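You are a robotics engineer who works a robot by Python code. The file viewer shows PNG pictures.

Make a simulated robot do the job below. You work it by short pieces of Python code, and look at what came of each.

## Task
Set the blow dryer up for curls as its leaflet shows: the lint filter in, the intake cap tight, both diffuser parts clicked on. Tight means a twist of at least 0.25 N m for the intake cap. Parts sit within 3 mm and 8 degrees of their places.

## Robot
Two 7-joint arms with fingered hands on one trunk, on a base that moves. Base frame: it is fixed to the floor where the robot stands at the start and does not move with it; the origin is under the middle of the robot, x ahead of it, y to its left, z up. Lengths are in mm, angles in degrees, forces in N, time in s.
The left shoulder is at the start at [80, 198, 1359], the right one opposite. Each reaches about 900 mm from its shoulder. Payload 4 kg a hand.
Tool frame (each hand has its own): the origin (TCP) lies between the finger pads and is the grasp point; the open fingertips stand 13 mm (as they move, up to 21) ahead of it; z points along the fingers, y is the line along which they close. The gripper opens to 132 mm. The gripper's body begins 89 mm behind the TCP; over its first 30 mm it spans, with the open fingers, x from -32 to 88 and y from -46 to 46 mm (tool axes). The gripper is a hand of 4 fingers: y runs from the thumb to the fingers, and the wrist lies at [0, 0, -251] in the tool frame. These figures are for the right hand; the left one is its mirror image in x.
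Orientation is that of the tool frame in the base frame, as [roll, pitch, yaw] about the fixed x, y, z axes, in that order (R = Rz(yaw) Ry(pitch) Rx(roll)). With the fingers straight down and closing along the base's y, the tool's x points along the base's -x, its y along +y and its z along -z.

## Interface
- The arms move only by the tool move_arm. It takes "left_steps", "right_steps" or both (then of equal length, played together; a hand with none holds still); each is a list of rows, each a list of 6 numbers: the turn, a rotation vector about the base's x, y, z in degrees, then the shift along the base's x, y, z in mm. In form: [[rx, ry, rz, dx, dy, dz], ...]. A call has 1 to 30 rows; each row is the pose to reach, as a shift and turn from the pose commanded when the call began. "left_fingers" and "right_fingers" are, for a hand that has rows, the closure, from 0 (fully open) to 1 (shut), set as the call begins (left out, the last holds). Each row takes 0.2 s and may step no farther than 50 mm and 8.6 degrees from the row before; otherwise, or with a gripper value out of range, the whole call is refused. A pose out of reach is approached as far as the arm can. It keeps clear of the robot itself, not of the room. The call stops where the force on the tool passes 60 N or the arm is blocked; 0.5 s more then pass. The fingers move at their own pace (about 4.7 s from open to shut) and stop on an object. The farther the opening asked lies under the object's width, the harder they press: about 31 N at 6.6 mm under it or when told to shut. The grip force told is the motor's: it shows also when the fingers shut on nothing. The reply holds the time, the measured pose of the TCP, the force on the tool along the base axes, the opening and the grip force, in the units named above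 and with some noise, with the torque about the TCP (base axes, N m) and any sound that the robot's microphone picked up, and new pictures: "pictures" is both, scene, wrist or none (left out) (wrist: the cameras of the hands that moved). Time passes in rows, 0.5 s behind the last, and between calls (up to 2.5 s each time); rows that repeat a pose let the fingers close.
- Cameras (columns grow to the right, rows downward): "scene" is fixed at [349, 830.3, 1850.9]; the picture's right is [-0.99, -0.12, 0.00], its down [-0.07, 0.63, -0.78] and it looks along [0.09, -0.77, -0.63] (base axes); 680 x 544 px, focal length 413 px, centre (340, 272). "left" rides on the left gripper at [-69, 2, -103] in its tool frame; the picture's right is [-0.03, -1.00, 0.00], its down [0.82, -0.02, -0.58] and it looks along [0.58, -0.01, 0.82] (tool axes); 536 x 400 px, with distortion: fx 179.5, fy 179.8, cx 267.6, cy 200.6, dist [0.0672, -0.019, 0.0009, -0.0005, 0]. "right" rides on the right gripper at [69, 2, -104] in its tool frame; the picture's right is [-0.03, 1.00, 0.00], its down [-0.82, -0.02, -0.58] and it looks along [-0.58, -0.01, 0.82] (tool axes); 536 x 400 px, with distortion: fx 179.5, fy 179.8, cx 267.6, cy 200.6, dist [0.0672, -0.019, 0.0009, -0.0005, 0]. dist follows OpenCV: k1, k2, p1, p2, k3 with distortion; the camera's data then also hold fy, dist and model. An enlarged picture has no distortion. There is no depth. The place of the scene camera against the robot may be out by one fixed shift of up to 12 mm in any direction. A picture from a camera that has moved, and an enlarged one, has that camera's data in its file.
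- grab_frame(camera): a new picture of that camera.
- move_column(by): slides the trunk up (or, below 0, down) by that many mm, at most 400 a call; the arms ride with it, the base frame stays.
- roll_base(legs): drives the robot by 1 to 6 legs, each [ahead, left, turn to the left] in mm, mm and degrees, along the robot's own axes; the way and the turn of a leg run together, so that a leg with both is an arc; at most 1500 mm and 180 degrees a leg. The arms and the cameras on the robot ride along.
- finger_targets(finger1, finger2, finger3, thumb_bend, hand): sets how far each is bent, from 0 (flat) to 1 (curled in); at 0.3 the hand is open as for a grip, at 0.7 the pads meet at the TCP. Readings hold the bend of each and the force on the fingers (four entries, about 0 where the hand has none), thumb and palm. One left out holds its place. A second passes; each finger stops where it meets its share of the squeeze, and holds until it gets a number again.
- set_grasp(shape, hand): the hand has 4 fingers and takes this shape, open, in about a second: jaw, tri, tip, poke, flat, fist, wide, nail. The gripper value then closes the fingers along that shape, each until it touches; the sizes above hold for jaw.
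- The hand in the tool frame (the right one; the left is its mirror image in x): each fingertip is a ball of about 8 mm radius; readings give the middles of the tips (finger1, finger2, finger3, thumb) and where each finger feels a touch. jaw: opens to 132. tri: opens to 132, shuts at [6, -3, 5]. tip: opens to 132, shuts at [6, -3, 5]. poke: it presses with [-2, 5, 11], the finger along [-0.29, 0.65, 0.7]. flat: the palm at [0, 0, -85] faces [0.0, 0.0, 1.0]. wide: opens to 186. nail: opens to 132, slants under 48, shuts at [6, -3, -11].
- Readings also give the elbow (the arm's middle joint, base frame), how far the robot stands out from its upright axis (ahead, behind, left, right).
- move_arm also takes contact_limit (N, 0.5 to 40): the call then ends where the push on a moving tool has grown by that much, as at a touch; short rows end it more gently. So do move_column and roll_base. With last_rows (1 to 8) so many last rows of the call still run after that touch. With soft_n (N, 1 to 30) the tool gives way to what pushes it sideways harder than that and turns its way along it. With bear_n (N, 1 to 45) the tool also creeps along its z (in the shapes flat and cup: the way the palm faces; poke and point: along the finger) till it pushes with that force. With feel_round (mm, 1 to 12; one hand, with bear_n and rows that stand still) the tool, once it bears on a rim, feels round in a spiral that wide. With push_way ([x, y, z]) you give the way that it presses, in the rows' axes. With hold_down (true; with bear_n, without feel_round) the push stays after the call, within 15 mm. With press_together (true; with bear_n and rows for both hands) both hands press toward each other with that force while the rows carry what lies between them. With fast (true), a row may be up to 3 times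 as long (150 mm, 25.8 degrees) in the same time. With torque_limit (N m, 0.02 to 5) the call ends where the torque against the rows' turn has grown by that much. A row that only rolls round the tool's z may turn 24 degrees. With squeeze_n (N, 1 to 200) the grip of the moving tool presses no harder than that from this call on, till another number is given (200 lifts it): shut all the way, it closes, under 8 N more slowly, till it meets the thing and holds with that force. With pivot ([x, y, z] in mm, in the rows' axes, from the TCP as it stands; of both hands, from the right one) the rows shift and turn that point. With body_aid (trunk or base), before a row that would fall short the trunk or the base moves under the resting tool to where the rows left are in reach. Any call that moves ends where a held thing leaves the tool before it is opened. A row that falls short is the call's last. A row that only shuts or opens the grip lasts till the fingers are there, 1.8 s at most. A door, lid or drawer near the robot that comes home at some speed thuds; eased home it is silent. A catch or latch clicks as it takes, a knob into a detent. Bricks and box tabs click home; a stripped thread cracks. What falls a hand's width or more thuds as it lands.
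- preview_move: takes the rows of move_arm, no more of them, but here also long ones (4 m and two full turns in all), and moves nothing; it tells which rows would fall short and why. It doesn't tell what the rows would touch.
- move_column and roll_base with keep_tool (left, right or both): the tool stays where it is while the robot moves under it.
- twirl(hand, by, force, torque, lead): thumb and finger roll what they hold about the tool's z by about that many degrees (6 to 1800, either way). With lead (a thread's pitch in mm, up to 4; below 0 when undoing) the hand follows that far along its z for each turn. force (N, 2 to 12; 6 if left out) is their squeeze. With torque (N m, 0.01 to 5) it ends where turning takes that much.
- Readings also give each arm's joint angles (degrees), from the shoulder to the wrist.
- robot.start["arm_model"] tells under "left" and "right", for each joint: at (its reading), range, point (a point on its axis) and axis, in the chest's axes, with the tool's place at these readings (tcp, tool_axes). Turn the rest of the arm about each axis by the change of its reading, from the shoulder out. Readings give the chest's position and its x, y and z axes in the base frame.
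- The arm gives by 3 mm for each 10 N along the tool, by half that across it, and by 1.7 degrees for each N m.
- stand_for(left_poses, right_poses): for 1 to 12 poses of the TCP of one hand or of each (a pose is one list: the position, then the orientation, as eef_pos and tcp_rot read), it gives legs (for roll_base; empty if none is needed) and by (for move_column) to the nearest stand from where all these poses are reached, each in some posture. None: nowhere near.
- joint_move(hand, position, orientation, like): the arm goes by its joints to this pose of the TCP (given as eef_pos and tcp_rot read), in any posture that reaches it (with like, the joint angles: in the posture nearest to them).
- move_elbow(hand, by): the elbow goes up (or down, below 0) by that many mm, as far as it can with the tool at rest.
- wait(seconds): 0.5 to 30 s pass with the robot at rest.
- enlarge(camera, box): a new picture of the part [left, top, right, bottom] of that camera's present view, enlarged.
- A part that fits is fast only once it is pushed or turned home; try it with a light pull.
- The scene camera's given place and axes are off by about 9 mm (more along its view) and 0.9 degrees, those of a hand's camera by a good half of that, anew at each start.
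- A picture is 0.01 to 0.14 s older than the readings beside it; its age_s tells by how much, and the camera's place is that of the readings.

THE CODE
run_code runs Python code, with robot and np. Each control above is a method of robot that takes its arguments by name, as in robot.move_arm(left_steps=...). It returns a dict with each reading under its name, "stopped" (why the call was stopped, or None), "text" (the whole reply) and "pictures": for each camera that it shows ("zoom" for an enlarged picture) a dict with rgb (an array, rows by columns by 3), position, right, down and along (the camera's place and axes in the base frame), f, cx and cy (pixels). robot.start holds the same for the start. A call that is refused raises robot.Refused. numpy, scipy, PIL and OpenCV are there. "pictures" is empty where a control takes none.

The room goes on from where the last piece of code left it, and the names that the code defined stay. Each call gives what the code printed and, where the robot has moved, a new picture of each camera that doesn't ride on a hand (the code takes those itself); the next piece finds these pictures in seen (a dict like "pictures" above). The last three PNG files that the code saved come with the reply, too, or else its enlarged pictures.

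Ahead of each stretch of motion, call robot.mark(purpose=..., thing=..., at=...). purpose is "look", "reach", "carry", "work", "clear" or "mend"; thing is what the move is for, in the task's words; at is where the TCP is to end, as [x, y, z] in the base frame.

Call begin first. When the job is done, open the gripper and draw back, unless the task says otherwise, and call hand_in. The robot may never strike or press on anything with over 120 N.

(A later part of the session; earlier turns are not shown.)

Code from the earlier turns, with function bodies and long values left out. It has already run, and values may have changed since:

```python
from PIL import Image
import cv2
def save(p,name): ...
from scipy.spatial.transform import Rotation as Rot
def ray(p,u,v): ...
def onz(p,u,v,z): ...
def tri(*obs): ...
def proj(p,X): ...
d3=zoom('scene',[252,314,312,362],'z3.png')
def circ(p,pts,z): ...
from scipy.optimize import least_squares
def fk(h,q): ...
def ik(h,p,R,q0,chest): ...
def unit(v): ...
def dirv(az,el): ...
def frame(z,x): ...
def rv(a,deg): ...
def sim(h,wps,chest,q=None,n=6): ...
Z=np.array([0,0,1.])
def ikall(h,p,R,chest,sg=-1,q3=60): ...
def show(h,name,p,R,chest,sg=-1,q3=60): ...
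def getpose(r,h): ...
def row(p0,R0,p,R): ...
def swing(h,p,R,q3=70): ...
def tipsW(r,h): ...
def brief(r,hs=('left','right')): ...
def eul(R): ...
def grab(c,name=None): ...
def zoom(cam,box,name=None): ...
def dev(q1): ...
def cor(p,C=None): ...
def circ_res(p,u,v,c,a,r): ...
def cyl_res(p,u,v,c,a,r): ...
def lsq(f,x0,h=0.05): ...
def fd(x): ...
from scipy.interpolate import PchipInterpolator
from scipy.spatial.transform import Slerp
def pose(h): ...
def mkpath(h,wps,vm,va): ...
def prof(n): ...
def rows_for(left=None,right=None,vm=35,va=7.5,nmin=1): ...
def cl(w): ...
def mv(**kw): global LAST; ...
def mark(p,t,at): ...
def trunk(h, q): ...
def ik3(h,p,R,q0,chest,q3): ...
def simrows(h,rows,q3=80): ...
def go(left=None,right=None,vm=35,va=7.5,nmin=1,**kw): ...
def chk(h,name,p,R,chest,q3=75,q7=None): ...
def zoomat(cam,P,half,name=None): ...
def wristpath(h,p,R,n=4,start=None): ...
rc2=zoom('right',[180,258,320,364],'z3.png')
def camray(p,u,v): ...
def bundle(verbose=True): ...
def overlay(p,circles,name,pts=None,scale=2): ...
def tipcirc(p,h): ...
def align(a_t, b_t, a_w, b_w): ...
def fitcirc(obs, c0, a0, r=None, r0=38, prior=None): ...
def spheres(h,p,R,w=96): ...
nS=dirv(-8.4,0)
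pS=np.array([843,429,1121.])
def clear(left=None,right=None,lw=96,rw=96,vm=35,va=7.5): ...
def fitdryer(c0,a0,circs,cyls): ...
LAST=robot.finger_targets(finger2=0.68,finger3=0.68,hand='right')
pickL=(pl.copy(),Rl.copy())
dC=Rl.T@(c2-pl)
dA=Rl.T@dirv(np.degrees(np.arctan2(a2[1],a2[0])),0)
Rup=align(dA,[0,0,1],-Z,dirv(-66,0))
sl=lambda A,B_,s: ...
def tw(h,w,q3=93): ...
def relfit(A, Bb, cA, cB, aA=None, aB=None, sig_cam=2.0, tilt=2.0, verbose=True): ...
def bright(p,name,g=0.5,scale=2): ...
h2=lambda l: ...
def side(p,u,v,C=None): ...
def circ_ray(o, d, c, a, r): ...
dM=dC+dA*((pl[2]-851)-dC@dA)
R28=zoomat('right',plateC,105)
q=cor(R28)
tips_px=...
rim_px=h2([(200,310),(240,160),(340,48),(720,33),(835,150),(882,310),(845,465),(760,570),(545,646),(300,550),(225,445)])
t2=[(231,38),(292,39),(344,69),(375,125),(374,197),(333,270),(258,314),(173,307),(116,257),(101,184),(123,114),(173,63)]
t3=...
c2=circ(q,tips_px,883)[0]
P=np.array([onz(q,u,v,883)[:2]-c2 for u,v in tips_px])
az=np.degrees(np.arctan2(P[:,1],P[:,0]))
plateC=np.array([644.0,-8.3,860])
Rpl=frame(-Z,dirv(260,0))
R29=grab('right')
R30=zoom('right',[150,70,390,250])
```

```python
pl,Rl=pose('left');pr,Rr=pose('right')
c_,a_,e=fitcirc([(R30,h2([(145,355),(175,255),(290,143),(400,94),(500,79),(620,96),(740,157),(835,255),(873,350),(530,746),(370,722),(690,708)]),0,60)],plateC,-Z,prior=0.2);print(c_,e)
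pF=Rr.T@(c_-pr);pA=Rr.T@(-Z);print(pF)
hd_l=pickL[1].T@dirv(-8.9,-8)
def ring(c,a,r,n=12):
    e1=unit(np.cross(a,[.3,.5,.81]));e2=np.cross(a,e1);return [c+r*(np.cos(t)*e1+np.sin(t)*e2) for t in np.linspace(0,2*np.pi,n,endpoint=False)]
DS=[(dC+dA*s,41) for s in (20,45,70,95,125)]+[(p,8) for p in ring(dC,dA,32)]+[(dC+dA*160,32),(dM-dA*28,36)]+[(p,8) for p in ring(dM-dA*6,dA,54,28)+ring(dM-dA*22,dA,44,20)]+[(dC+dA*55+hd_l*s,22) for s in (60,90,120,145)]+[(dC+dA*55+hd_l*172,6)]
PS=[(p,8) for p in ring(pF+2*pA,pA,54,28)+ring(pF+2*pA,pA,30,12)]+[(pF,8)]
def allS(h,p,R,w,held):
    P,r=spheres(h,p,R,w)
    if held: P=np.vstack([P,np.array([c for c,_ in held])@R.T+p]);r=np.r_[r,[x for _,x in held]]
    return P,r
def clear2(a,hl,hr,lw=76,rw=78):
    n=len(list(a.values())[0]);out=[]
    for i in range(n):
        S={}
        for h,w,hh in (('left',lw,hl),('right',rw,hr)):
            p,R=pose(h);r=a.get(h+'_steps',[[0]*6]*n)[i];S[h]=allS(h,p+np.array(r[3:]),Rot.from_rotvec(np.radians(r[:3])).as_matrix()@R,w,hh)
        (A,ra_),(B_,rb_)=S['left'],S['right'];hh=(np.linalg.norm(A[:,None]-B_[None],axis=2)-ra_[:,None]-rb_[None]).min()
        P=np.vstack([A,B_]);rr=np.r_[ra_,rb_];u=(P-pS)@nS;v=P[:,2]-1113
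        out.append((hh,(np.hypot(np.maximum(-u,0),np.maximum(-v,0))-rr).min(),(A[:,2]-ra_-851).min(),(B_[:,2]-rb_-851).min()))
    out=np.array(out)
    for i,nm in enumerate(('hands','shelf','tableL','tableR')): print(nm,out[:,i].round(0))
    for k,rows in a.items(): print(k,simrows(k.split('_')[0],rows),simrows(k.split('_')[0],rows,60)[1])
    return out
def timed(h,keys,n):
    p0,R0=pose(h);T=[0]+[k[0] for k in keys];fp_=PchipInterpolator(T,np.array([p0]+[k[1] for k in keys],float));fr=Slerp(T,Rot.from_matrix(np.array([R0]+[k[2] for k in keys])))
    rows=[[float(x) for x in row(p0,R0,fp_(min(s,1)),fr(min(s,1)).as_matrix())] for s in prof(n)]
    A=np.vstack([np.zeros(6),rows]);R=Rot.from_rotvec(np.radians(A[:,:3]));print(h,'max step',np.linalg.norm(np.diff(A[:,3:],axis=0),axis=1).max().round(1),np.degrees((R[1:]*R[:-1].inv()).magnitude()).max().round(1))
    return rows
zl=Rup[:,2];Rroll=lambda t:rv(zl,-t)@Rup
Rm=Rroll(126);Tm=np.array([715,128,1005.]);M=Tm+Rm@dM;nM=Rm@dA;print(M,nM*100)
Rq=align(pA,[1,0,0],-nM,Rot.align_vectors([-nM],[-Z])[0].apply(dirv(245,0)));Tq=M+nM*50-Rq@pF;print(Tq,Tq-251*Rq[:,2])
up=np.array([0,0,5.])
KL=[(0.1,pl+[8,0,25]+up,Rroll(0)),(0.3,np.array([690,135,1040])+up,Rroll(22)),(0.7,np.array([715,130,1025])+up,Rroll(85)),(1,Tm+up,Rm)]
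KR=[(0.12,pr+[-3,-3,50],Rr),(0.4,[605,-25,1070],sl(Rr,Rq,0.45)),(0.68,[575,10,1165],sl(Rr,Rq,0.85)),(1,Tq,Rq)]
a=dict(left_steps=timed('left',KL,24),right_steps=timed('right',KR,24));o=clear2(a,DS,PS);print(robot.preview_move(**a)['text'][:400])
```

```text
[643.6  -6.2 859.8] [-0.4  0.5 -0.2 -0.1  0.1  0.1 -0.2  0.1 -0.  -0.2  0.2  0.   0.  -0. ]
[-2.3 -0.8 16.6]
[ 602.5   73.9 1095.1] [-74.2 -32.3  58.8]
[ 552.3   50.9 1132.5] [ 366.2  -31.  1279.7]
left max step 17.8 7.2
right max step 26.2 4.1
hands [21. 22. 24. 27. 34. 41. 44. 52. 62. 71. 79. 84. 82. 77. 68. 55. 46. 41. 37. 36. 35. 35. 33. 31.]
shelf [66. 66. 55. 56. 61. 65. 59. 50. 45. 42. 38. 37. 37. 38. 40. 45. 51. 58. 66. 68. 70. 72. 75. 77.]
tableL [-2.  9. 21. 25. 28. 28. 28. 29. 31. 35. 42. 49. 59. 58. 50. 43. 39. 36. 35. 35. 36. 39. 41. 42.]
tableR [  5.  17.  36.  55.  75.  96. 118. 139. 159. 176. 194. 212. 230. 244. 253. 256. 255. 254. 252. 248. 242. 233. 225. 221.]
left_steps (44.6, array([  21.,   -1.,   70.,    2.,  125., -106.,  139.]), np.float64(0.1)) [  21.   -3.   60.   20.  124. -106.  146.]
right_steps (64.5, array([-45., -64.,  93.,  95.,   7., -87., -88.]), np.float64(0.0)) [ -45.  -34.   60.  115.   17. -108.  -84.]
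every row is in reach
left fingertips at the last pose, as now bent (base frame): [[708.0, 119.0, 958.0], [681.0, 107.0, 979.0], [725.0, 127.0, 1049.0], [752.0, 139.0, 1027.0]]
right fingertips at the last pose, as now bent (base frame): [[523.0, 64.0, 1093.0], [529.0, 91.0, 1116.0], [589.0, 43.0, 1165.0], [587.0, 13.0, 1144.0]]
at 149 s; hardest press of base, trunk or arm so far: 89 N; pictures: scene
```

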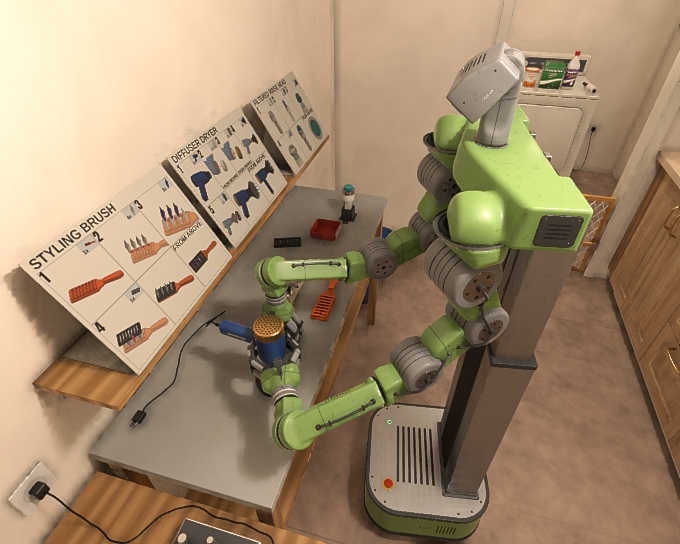

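```python
mark('carry','diffuser finger plate',Tq)
mv(**a)
pl,Rl=pose('left');M=pl+Rl@dM;nM=Rl@dA
L25=grab('left','z1.png');R31=grab('right','z2.png');sM=zoomat('scene',M+nM*20,42);bright(sM,'z3.png',0.6,1.5)
```

```text
t 154.7 stopped None {}
  left [715.8, 127.9, 1004.7] [-89.5, -35.2, -156.2] F [1.0, -0.4, -4.9] T [0.11, -0.09, 0.01] w 66.5 g 30.9
     q [21.5, -2.2, 69.9, 3.2, 124.9, -106.3, 139.6] ff [29.4, 31.0, 27.9, 0.0, 28.4, 0.0] tips [[-18.0, 44.5, 4.8], [18.3, 44.2, 5.9], [17.9, -40.1, 5.1], [-18.2, -40.7, 5.5]]
  right [552.7, 51.7, 1132.2] [-137.8, 37.5, -100.0] F [-0.9, 0.2, -0.6] T [-0.05, 0.0, 0.01] w 77.7 g 10.1
     q [-45.4, -36.1, 63.2, 113.3, 16.9, -107.1, -83.6] ff [8.0, 7.3, 7.7, 0.0, 6.8, 0.1] tips [[18.4, 47.1, 4.7], [-18.1, 45.1, 3.9], [-17.9, -45.9, 5.4], [17.9, -48.9, 6.0]]
  extra {'left_touch': [[-18.2, 40.1, 4.7], [17.7, 40.4, 5.6], [17.4, -36.1, 4.1], [-18.3, -36.5, 4.1]], 'right_touch': [[20.1, 41.4, 6.1], [-22.4, 40.9, 6.6], [-21.8, -42.3, 5.9], [19.3, -44.6, 5.8]], "left joints allow a turn about the tool's z of": [330.0, -30.0], "right joints allow a turn about the tool's z of": [260.0, -90.0], 'hardest press of base, trunk or arm so far': '89 N', 'stops so far': 2}
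at 155 s; hardest press of base, trunk or arm so far: 89 N; pictures: scene, z1.png, z2.png, z3.png
```

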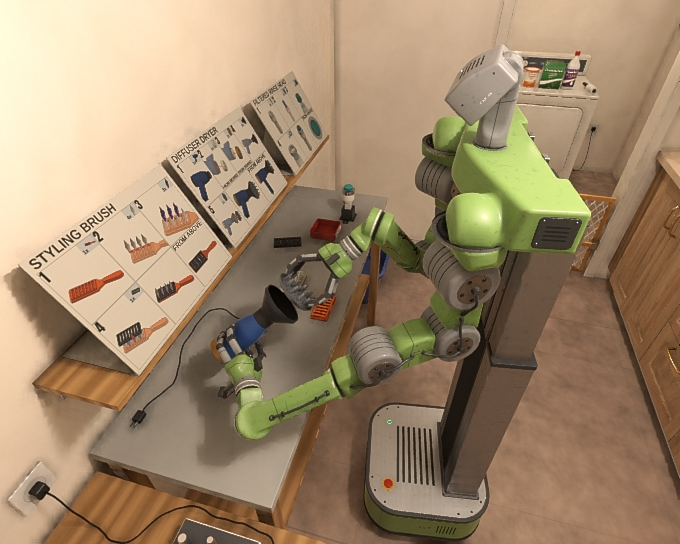

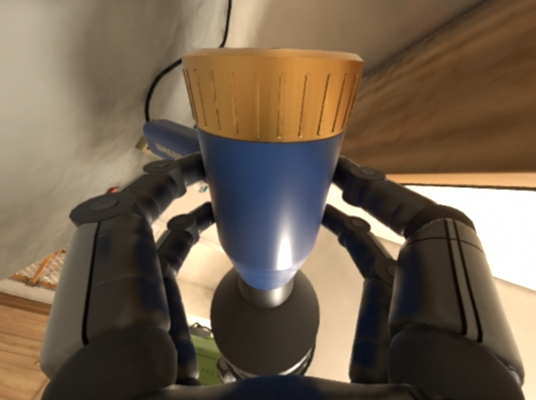

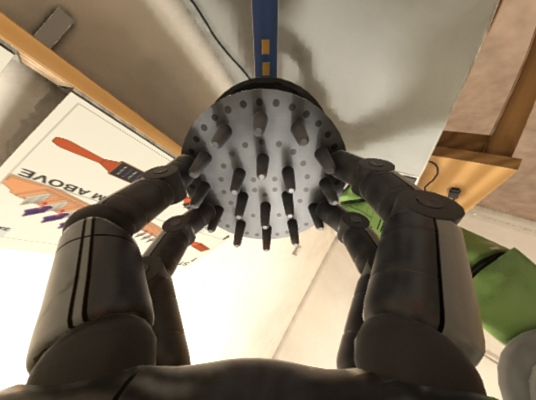

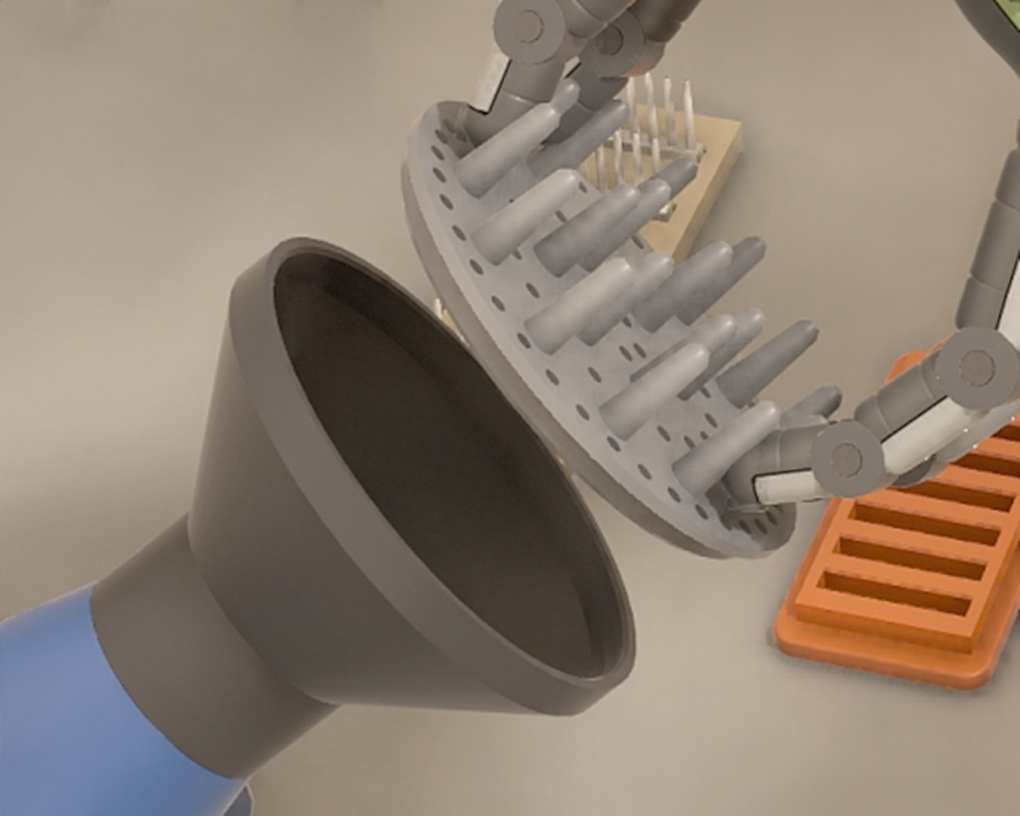

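```python
L26=zoom('left',[185,255,345,395]);bright(L26,'z1.png',0.6);R32=zoom('right',[170,50,360,190]);bright(R32,'z2.png',0.5)
```

```text
at 155 s; hardest press of base, trunk or arm so far: 89 N; pictures: z1.png, z2.png
```

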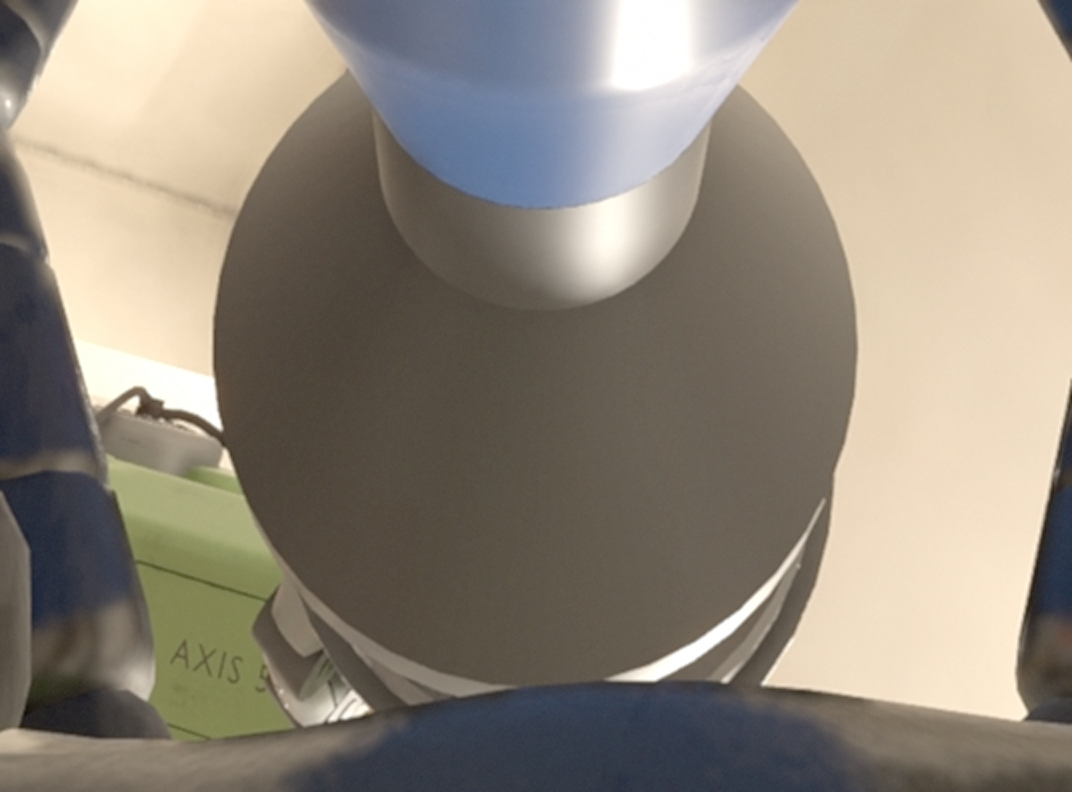

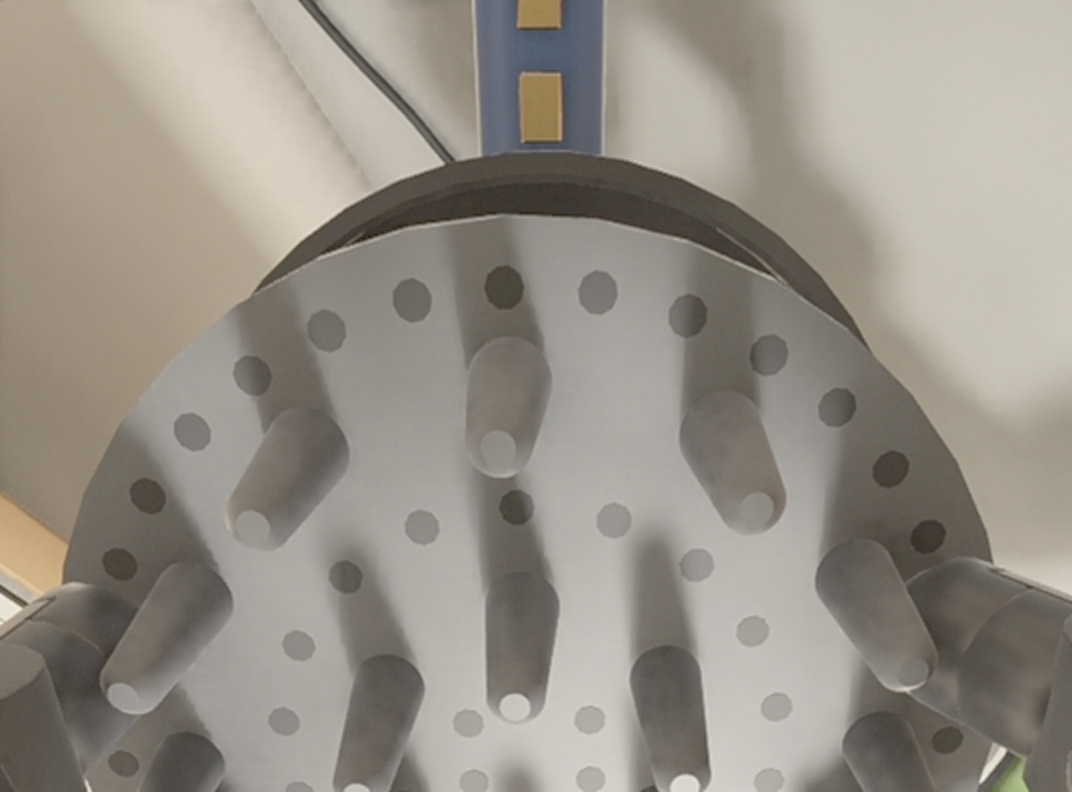

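```python
def relfit2(A,Bb,cA,cB,aA,aB,E,sig_cam=2.0,tilt=1.0):
    cams=sorted({p['cam'] for p,*_ in A+Bb});rs=[[(ray(cor(p),u,v),cams.index(p['cam']),off,rr) for p,l,off,rr in O for u,v in l] for O in (A,Bb)]
    ax=lambda a,t:unit(a+t[0]*E[:,0]+t[1]*E[:,1])
    def f(x):
        r=[];S=x[10:].reshape(-1,3)
        for k,a0 in enumerate((aA,aB)):
            cc=x[5*k:5*k+3];a=ax(a0,x[5*k+3:5*k+5])
            for (o,d),ci,off,rr in rs[k]: r.append((circ_ray(o+S[ci],d,cc+a*off,a,rr) if off is not None else abs((cc-o-S[ci])@unit(np.cross(d,a)))-rr)/0.3)
        return np.r_[r,S.ravel()/sig_cam,x[[3,4,8,9]]/np.radians(tilt)]
    s=least_squares(f,np.r_[cA,0,0,cB,0,0,np.zeros(3*len(cams))],x_scale=[1,1,1,.02,.02]*2+[1]*3*len(cams),loss='soft_l1');x=s.x
    a1,a2=ax(aA,x[3:5]),ax(aB,x[8:10])
    print('A-prior',E.T@(x[:3]-cA),'B-prior',E.T@(x[5:8]-cB),'A-B',E.T@(x[:3]-x[5:8]),'axes',np.degrees(E.T@a1)[:2],np.degrees(E.T@a2)[:2],'\ncams',cams,x[10:],'\nres',s.fun[:len(rs[0])+len(rs[1])]*0.3)
    return x[:3],a1,x[5:8],a2
h15=lambda l:[(u/1.5,v/1.5) for u,v in l]
pr,Rr=pose('right')
cone=[(sM,h15([(273,290),(300,238),(360,255),(440,315),(530,425),(600,530),(635,630),(620,672),(585,679),(500,637),(400,535),(320,420)]),0,60),
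 (sM,h15([(229,310),(270,430),(350,555),(450,660),(550,714)]),10,60),(sM,h15([(92,605),(130,690),(190,755),(235,777)]),78,27.2),
 (R32,h2([(270,274),(350,205),(450,164),(550,151),(650,167),(750,218),(830,292)]),0,60),
 (L26,h2([(213,340),(240,205),(320,95),(760,105),(830,210),(857,345),(825,495),(740,610),(620,675),(450,677),(330,610),(245,495)]),10,60)]
plate=[(sM,h15([(408,150),(445,101),(430,250),(500,365),(600,470),(700,540),(755,554),(795,520)]),0,60),(sM,h15([(402,185),(420,262),(620,515),(700,555)]),3.3,60),
 (R32,h2([(63,570),(110,450),(200,337),(330,252),(505,214),(690,241),(830,317),(940,440),(991,550)]),0,60),
 (L26,h2([(832,520),(813,600),(770,672),(320,640),(370,705)]),3.3,60)]
mC,mA,qC,qA=relfit2(cone,plate,M,pr+Rr@pF,-nM,Rr@pA,Rr)
```

```text
A-prior [ 2.8  1.6 -3.1] B-prior [-0.2 -0.3  0.7] A-B [ 4.1  1.4 46.2] axes [-1.7 -0.7] [3.3 0.1] 
cams ['left', 'right', 'scene'] [ 1.3  0.3 -0.  -1.4  0.3  1.4  0.1 -0.7 -1.3] 
res [-1.5 -0.9  0.2  0.8 -0.3  0.4  0.2 -1.9 -1.4 -0.1 -0.3 -0.5 -0.  -0.1  0.5  0.7 -0.   0.5  0.8  1.   0.9 -0.1  0.1 -0.1  0.  -0.  -0.3 -0.3 -0.1  0.3 -0.4
  0.   0.1 -0.2 -0.3 -0.3 -0.3  0.1  0.1  0.  -0.7 -0.   0.4  0.5 -0.2 -0.2 -0.3 -0.1 -1.3  0.3  1.2 -0.1  0.2 -0.4 -0.2  0.3  0.5  0.4  0.1 -0.2  0.2 -0.
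  0.7  0.4 -0.1 -0. ]
at 155 s; hardest press of base, trunk or arm so far: 89 N; pictures: none, as the robot has not moved
```

```python
overlay(sM,[(M,nM,60),(M-10*nM,nM,60),(M-78*nM,nM,27.2),(pr+Rr@pF,Rr@pA,60),(pr+Rr@(pF-25*pA),Rr@pA,45)],'z1.png')
overlay(L26,[(M-10*nM,nM,60),(M-78*nM,nM,27.2),(M-51*nM,nM,27.2),(pr+Rr@(pF+3*pA),Rr@pA,60)],'z2.png')
overlay(R32,[(M,nM,60),(pr+Rr@pF,Rr@pA,60),(pr+Rr@(pF-25*pA),Rr@pA,45)],'z3.png')
```

```text
at 155 s; hardest press of base, trunk or arm so far: 89 N; pictures: z1.png, z2.png, z3.png
```

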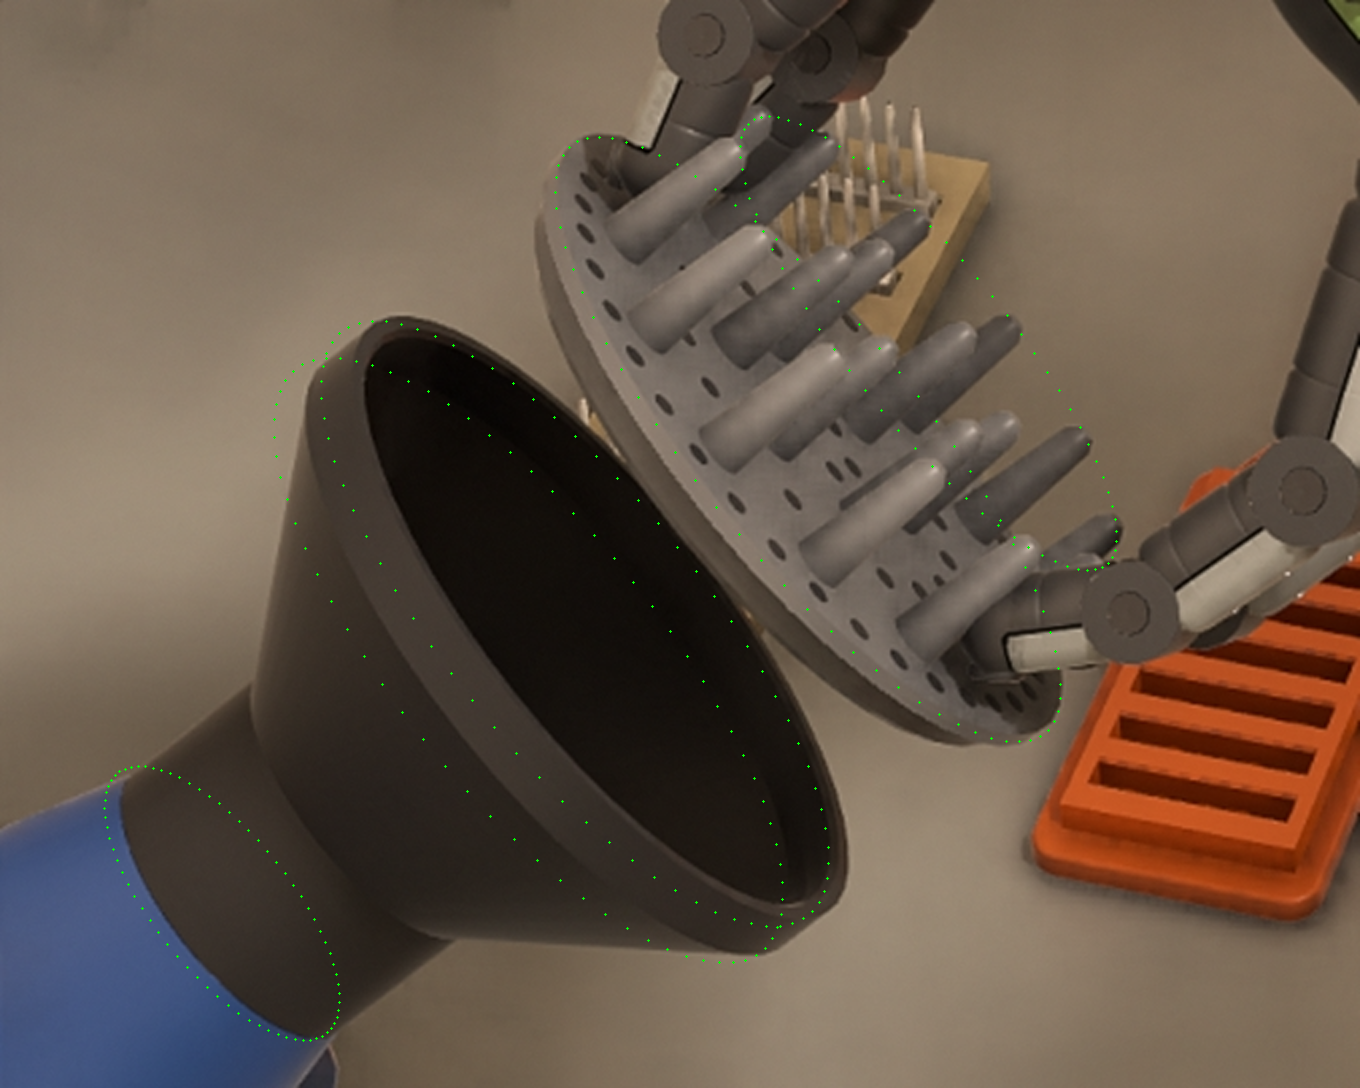

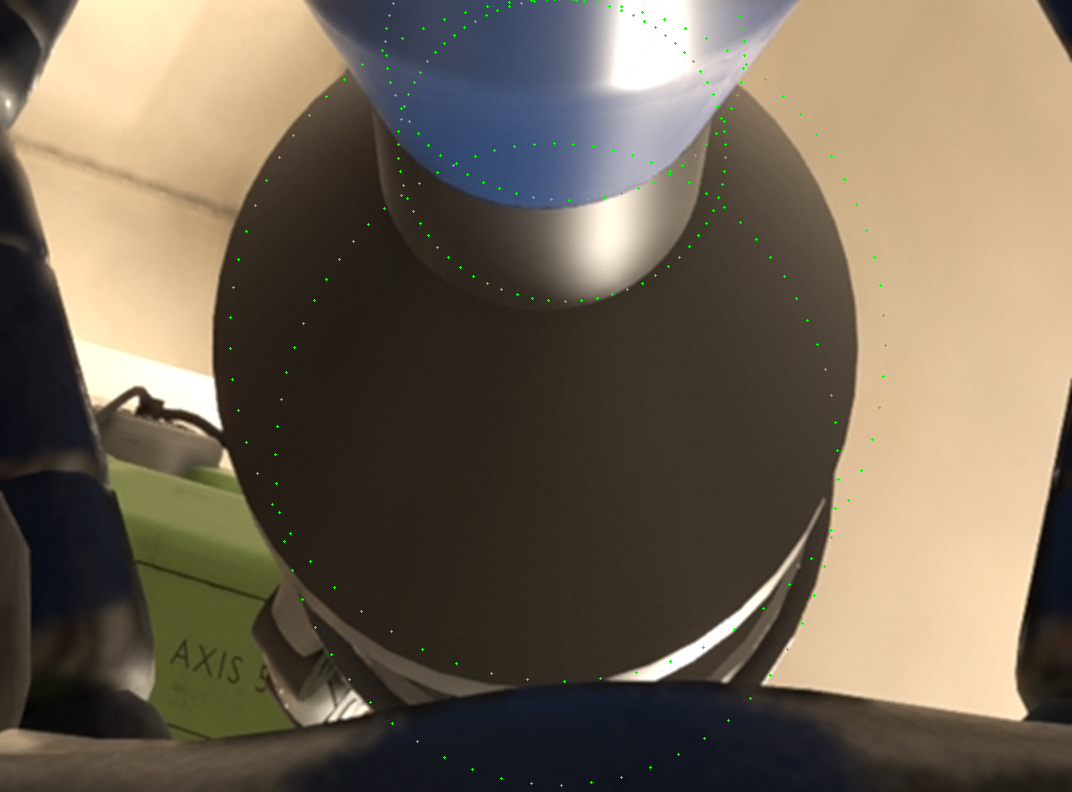

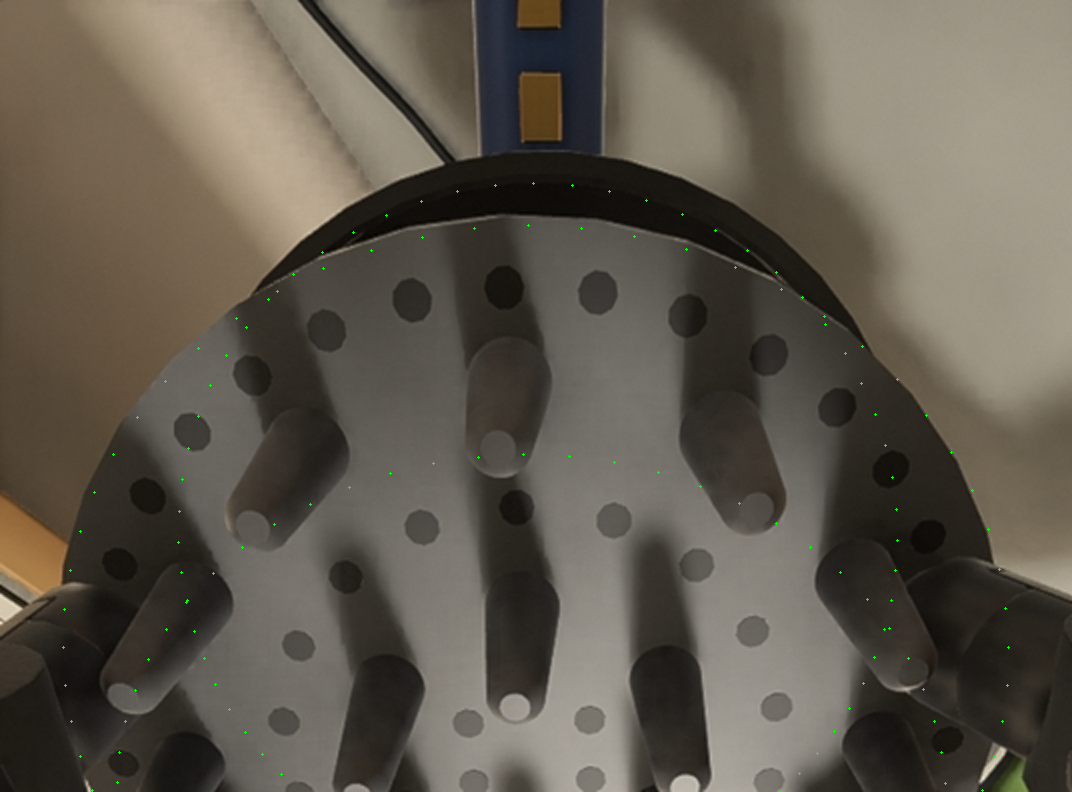

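```python
cone=[(sM,h2([(358,380),(400,316),(480,341),(580,415),(705,565),(800,705),(846,840),(826,896),(780,910),(660,850),(528,718),(422,562)]),0,60),
 (sM,h2([(306,410),(355,575),(465,742),(600,882),(735,953)]),9,60),(sM,h2([(121,805),(165,905),(250,1003),(310,1036)]),78,27.2),
 (R32,h2([(270,274),(350,205),(450,164),(550,151),(650,167),(750,218),(830,292)]),0,60),
 (L26,h2([(213,340),(240,205),(320,95),(760,105),(830,210),(857,345)]),9,60),(L26,h2([(740,610),(620,675),(450,677),(330,610)]),0,60),(L26,h2([(440,180),(540,208),(650,178)]),78,27.2)]
plate=[(sM,h2([(549,200),(600,134),(580,335),(672,490),(805,628),(935,722),(1005,741),(1061,690)]),0,60),
 (R32,h2([(63,570),(110,450),(200,337),(330,252),(505,214),(690,241),(830,317),(940,440),(991,550)]),0,60),
 (L26,h2([(832,520),(813,600),(770,672),(320,640),(370,705)]),1,60)]
mC,mA,qC,qA=relfit2(cone,plate,M,pr+Rr@pF,-nM,Rr@pA,Rr)
```

```text
A-prior [ 3.1  1.3 -2.5] B-prior [-0.1 -0.3  0.4] A-B [ 4.4  1.  47. ] axes [-0.8 -0.7] [ 2.7 -0.2] 
cams ['left', 'right', 'scene'] [ 1.   0.7  0.1 -1.2  0.1  1.1  0.1 -0.9 -1.2] 
res [-1.6 -0.3  0.2  0.5 -0.7  0.3  0.1 -1.8 -1.4 -0.6 -0.7 -1.2 -0.2  0.3  0.4  0.7  0.2  0.6  0.1  0.5  0.8 -0.3 -0.1 -0.2 -0.  -0.  -0.3 -0.2  0.1  0.3 -0.4
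 -0.4 -0.1  0.1 -0.4 -0.9 -0.7 -0.4  0.4  0.  -0.3 -0.8  0.1  0.3  0.8 -0.1 -0.  -0.2 -0.1  0.3 -0.2 -0.   0.5  0.6  0.5  0.2 -0.2  0.1  0.4  0.9  0.5  0.1
  0.1]
at 155 s; hardest press of base, trunk or arm so far: 89 N; pictures: none, as the robot has not moved
```

```python
R33=zoom('right',[150,70,390,250])
g=lambda p:cv2.createCLAHE(4,(4,4)).apply(cv2.cvtColor(p['rgb'],cv2.COLOR_RGB2GRAY))
im=np.dstack([g(R30),g(R33),g(R33)]);Image.fromarray(cv2.resize(im,None,fx=2,fy=2,interpolation=cv2.INTER_CUBIC)).save('z1.png');bright(R33,'z2.png',0.6)
```

```text
at 155 s; hardest press of base, trunk or arm so far: 89 N; pictures: z1.png, z2.png
```

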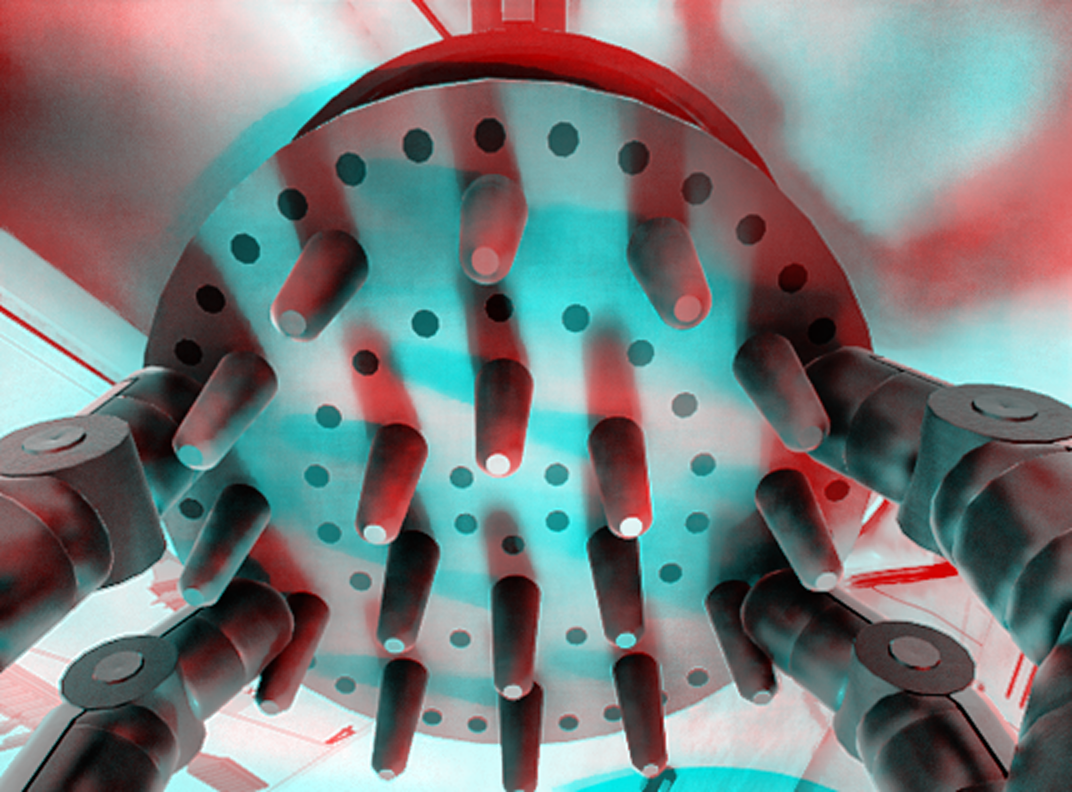

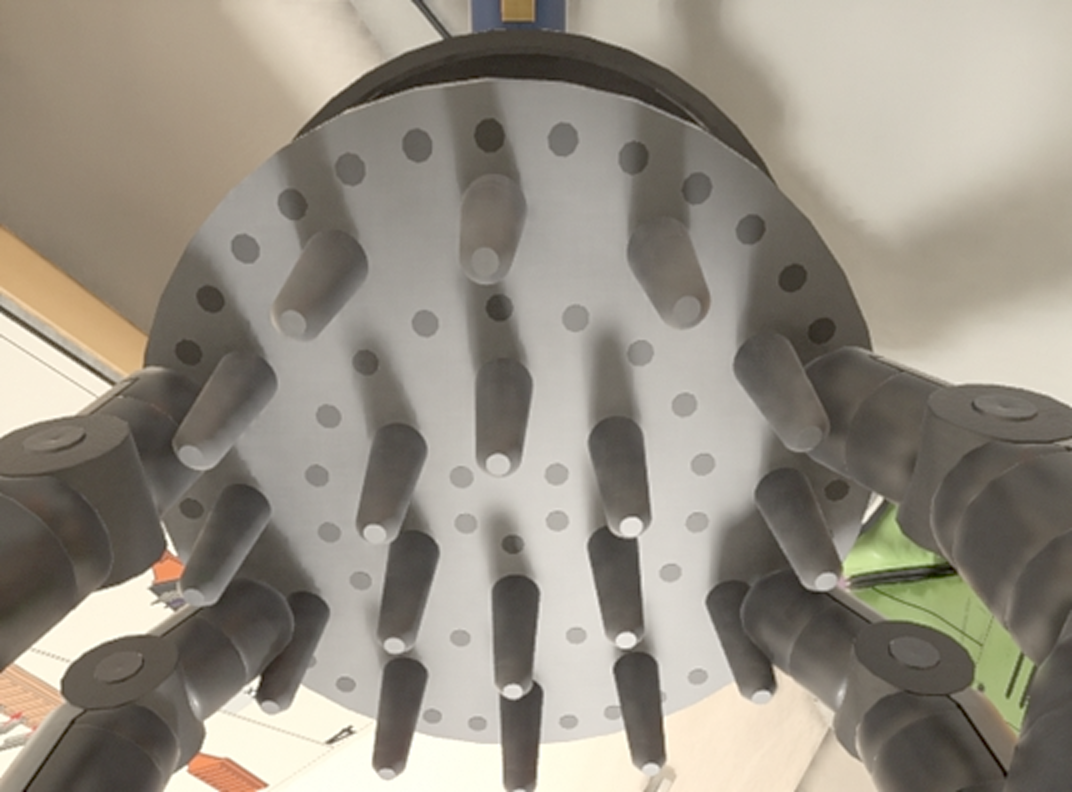

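```python
pr,Rr=pose('right');a_new=unit(Rr@(pA+np.radians([-1.3,-0.5,0])));Rn=Rot.align_vectors([a_new],[Rr@pA])[0].as_matrix()@Rr
mouth=pr+Rr@(pF+np.array([4.4,1.4,47.2]));T=mouth-13*a_new-Rn@pF
go(right=[(T,Rn)],vm=12,hold=2)
sM=zoomat('scene',mouth,34);bright(sM,'z1.png',0.6,2);R34=zoom('right',[150,70,390,250]);bright(R34,'z2.png',0.5);L27=zoom('left',[185,255,345,395]);bright(L27,'z3.png',0.6)
```

```text
right_steps trunk 104.6 [-43. -62.  93.  88.   6. -78. -91.] 0.0
rows 6
t 156.4 stopped None {}
  right [576.3, 60.3, 1107.9] [-136.8, 38.2, -99.5] F [0.5, 0.0, 0.5] T [-0.01, -0.02, -0.01] w 77.6 g 10.3
     q [-43.0, -33.1, 58.3, 110.4, 14.7, -98.8, -87.5] ff [8.5, 7.8, 8.5, 0.0, 6.9, 0.0] tips [[18.4, 47.1, 4.7], [-18.1, 45.1, 3.9], [-17.9, -45.9, 5.4], [18.8, -48.9, 6.4]]
  extra {'left_mean force': [-0.06, 0.16, -4.78], 'left_touch': [[-17.8, 40.2, 4.8], [18.1, 40.6, 4.9], [17.5, -36.0, 3.9], [-18.2, -35.4, 4.1]], 'right_mean force': [0.3, 0.22, 0.03], 'right_touch': [[20.4, 41.2, 6.2], [-22.2, 40.4, 6.3], [-20.7, -42.0, 6.0], [19.0, -43.8, 6.1]], "right joints allow a turn about the tool's z of": [260.0, -80.0], 'hardest press of base, trunk or arm so far': '89 N', 'stops so far': 2}
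at 156 s; hardest press of base, trunk or arm so far: 89 N; pictures: scene, z1.png, z2.png, z3.png
```

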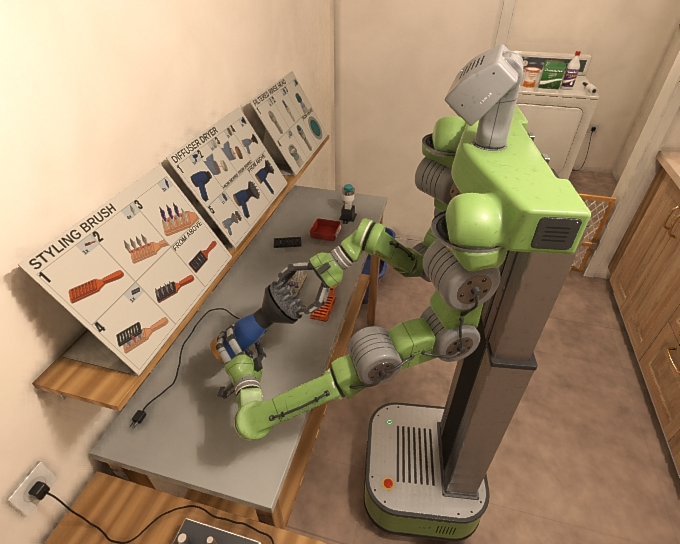

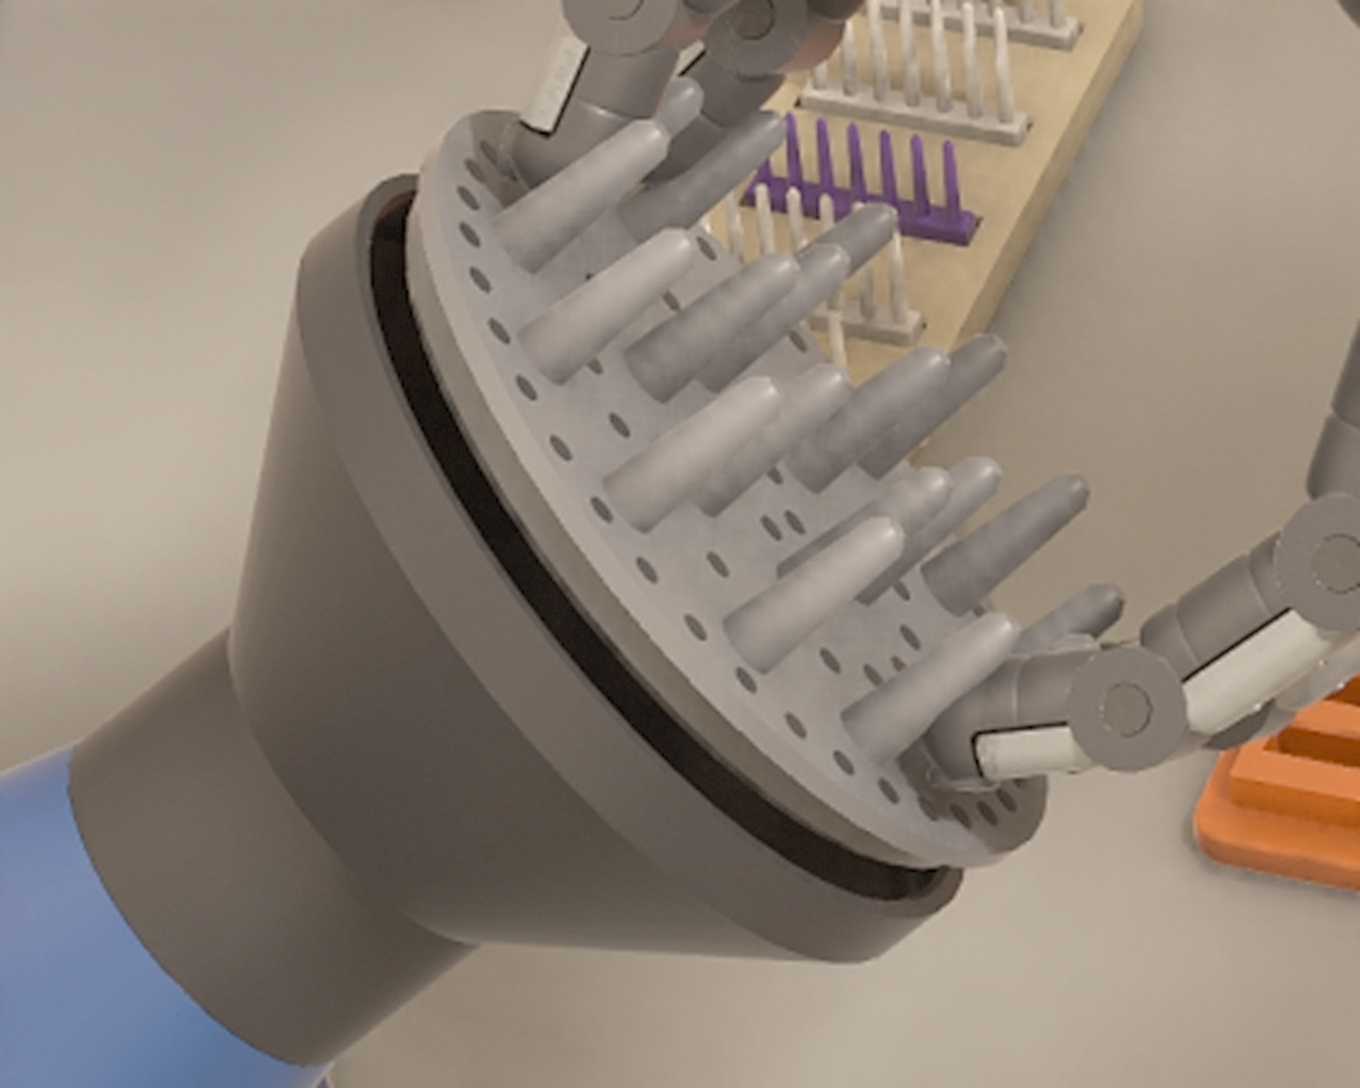

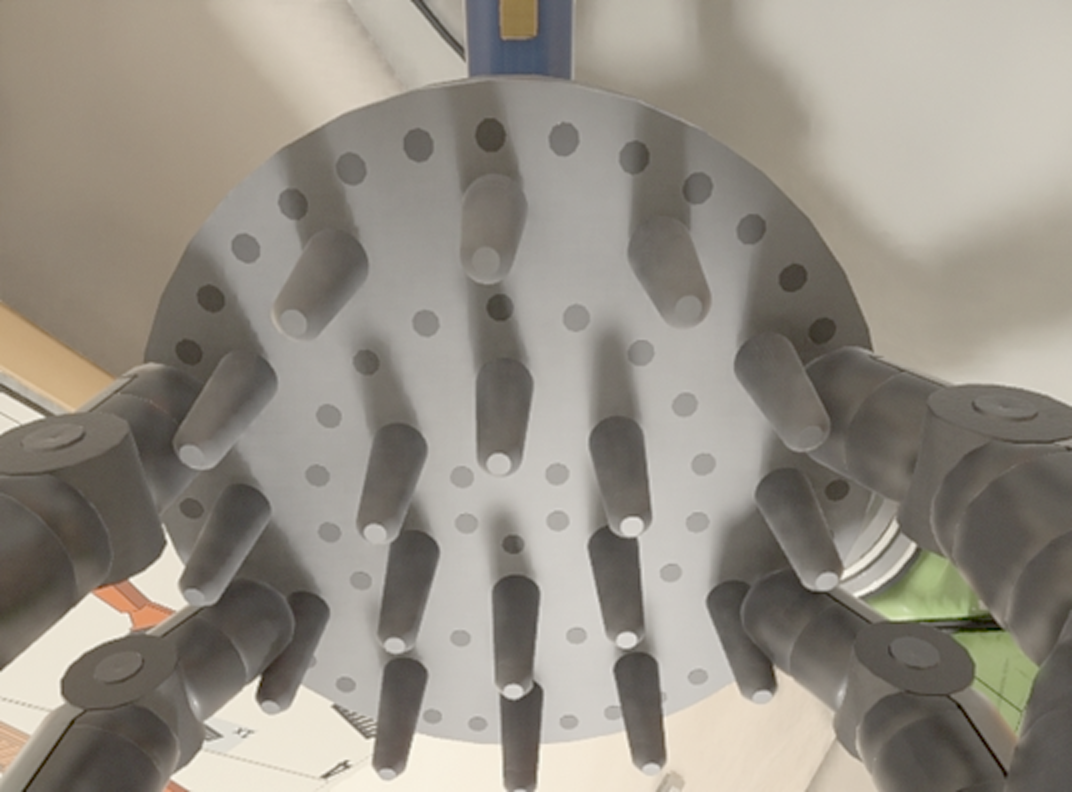

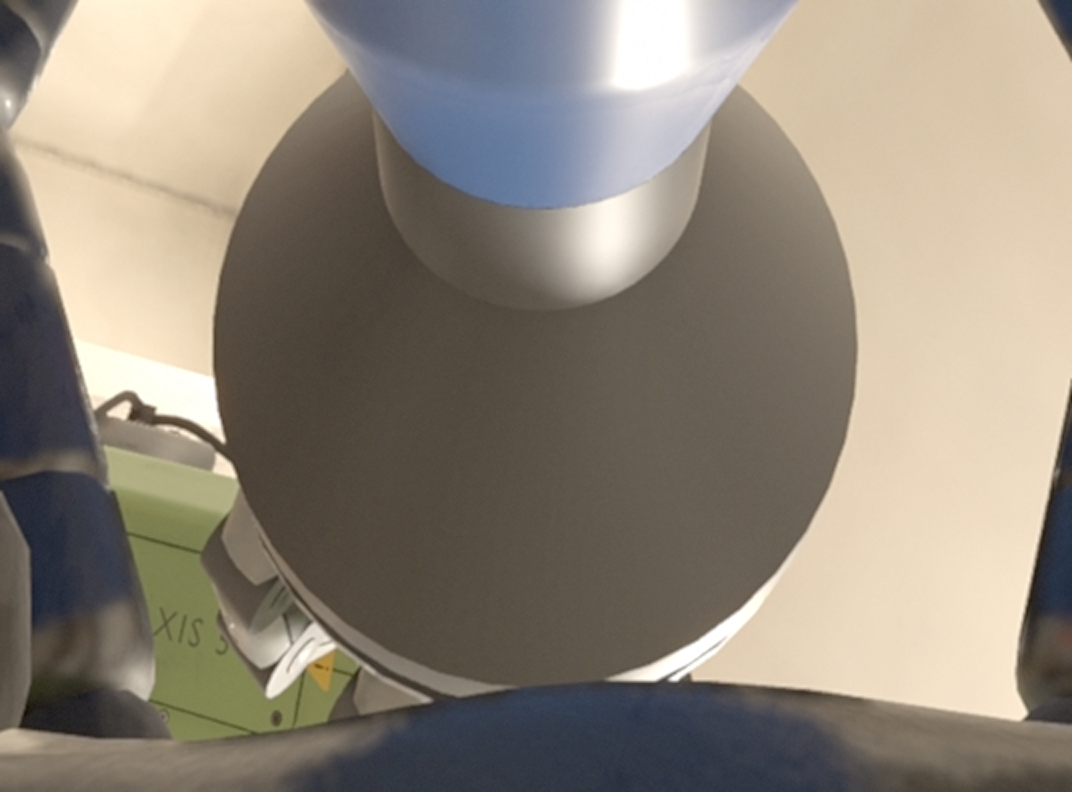

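```python
pr,Rr=pose('right')
cone=[(sM,h2([(362,250),(375,195),(410,174),(395,390),(470,530),(580,675),(700,798),(830,890),(910,916),(950,903),(963,875)]),0,59.8),
 (L27,h2([(213,340),(240,205),(320,95),(760,105),(830,210),(857,345)]),8,59.8),(L27,h2([(740,610),(620,675),(450,677),(330,610)]),0,59.8),(R34,h2([(510,76)]),8,59.8)]
plate=[(sM,h2([(438,170),(465,118),(500,110),(470,320),(545,465),(660,615),(780,738),(900,822),(990,853),(1035,835),(1047,795)]),0,60),
 (R34,h2([(145,355),(175,255),(290,143),(400,94),(500,79),(620,96),(740,157),(835,255),(873,350),(530,744)]),0,60),
 (L27,h2([(283,582),(330,630),(380,668),(430,696),(732,633),(700,660),(672,678)]),1,60)]
mC,mA,qC,qA=relfit2(cone,plate,mouth,pr+Rr@pF,a_new,Rr@pA,Rr,tilt=0.6)
```

```text
A-prior [ 2.3 -0.6  0.8] B-prior [ 2.5 -0.9 -0. ] A-B [-0.2  0.1 13.5] axes [-0.  -0.1] [0.5 0.1] 
cams ['left', 'right', 'scene'] [-0.  -1.5 -0.8  0.3 -0.2 -0.3 -0.2  1.9  1.2] 
res [-0.2 -0.2 -0.1  0.2  0.3 -0.1 -0.2 -0.3  0.1  0.3 -0.2  0.2  0.3 -0.5 -0.3  0.1  0.3 -0.  -0.5 -0.3 -0.2 -0.6 -0.2 -0.1  0.1  0.1  0.4  0.   0.  -0.4 -0.2
 -0.  -0.3 -0.2  0.6 -0.1 -0.   0.2  0.1 -0.1  0.1 -0.  -0.   0.7 -0.1 -0.2  0.1  0.   0.1  0.1]
at 156 s; hardest press of base, trunk or arm so far: 89 N; pictures: none, as the robot has not moved
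```

```python
pr,Rr=pose('right');pl,Rl=pose('left');ap=Rr@pA;rel0=(pl-pr)@ap
mark('work','diffuser finger plate',pr+ap*11)
mv(right_steps=[[0,0,0]+list(ap*s) for s in (2,4,6,8,10,12,13,13,13)],contact_limit=8)
gap=lambda:13.5-(rel0-(pose('left')[0]-pose('right')[0])@ap)
print('gap',gap(),'F tool',pose('right')[1].T@np.array(LAST.get('right_mean force',LAST['right_ft_force'])))
sM2=zoomat('scene',mouth,34);bright(sM2,'z1.png',0.6,1.5)
```

```text
t 158.7 stopped None {'heard': 'snap'}
  right [585.7, 64.0, 1101.3] [-136.8, 38.5, -99.3] F [-4.0, -2.9, 3.2] T [-0.01, 0.03, 0.0] w 77.8 g 10.2
     q [-42.4, -31.5, 57.3, 108.5, 14.3, -96.8, -88.4] ff [8.6, 8.1, 8.6, 0.1, 7.1, 0.1] tips [[18.4, 47.1, 4.7], [-18.1, 45.1, 3.9], [-17.9, -45.9, 5.4], [18.8, -48.9, 6.4]]
  extra {'left_mean force': [4.0, 1.9, -7.97], 'left_touch': [[-18.3, 39.9, 5.1], [18.1, 40.5, 5.7], [18.2, -35.5, 4.7], [-18.6, -36.4, 3.8]], 'right_mean force': [-3.98, -1.66, 2.79], 'right_touch': [[20.4, 41.3, 6.1], [-22.3, 40.7, 5.5], [-22.3, -42.6, 4.6], [19.0, -44.0, 6.6]], "right joints allow a turn about the tool's z of": [260.0, -80.0], 'heard': 'snap', 'hardest press of base, trunk or arm so far': '89 N', 'stops so far': 2}
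gap 2.380113084566972 F tool [ 0.   0.2 -5.1]
at 159 s; hardest press of base, trunk or arm so far: 89 N; pictures: scene, z1.png
```

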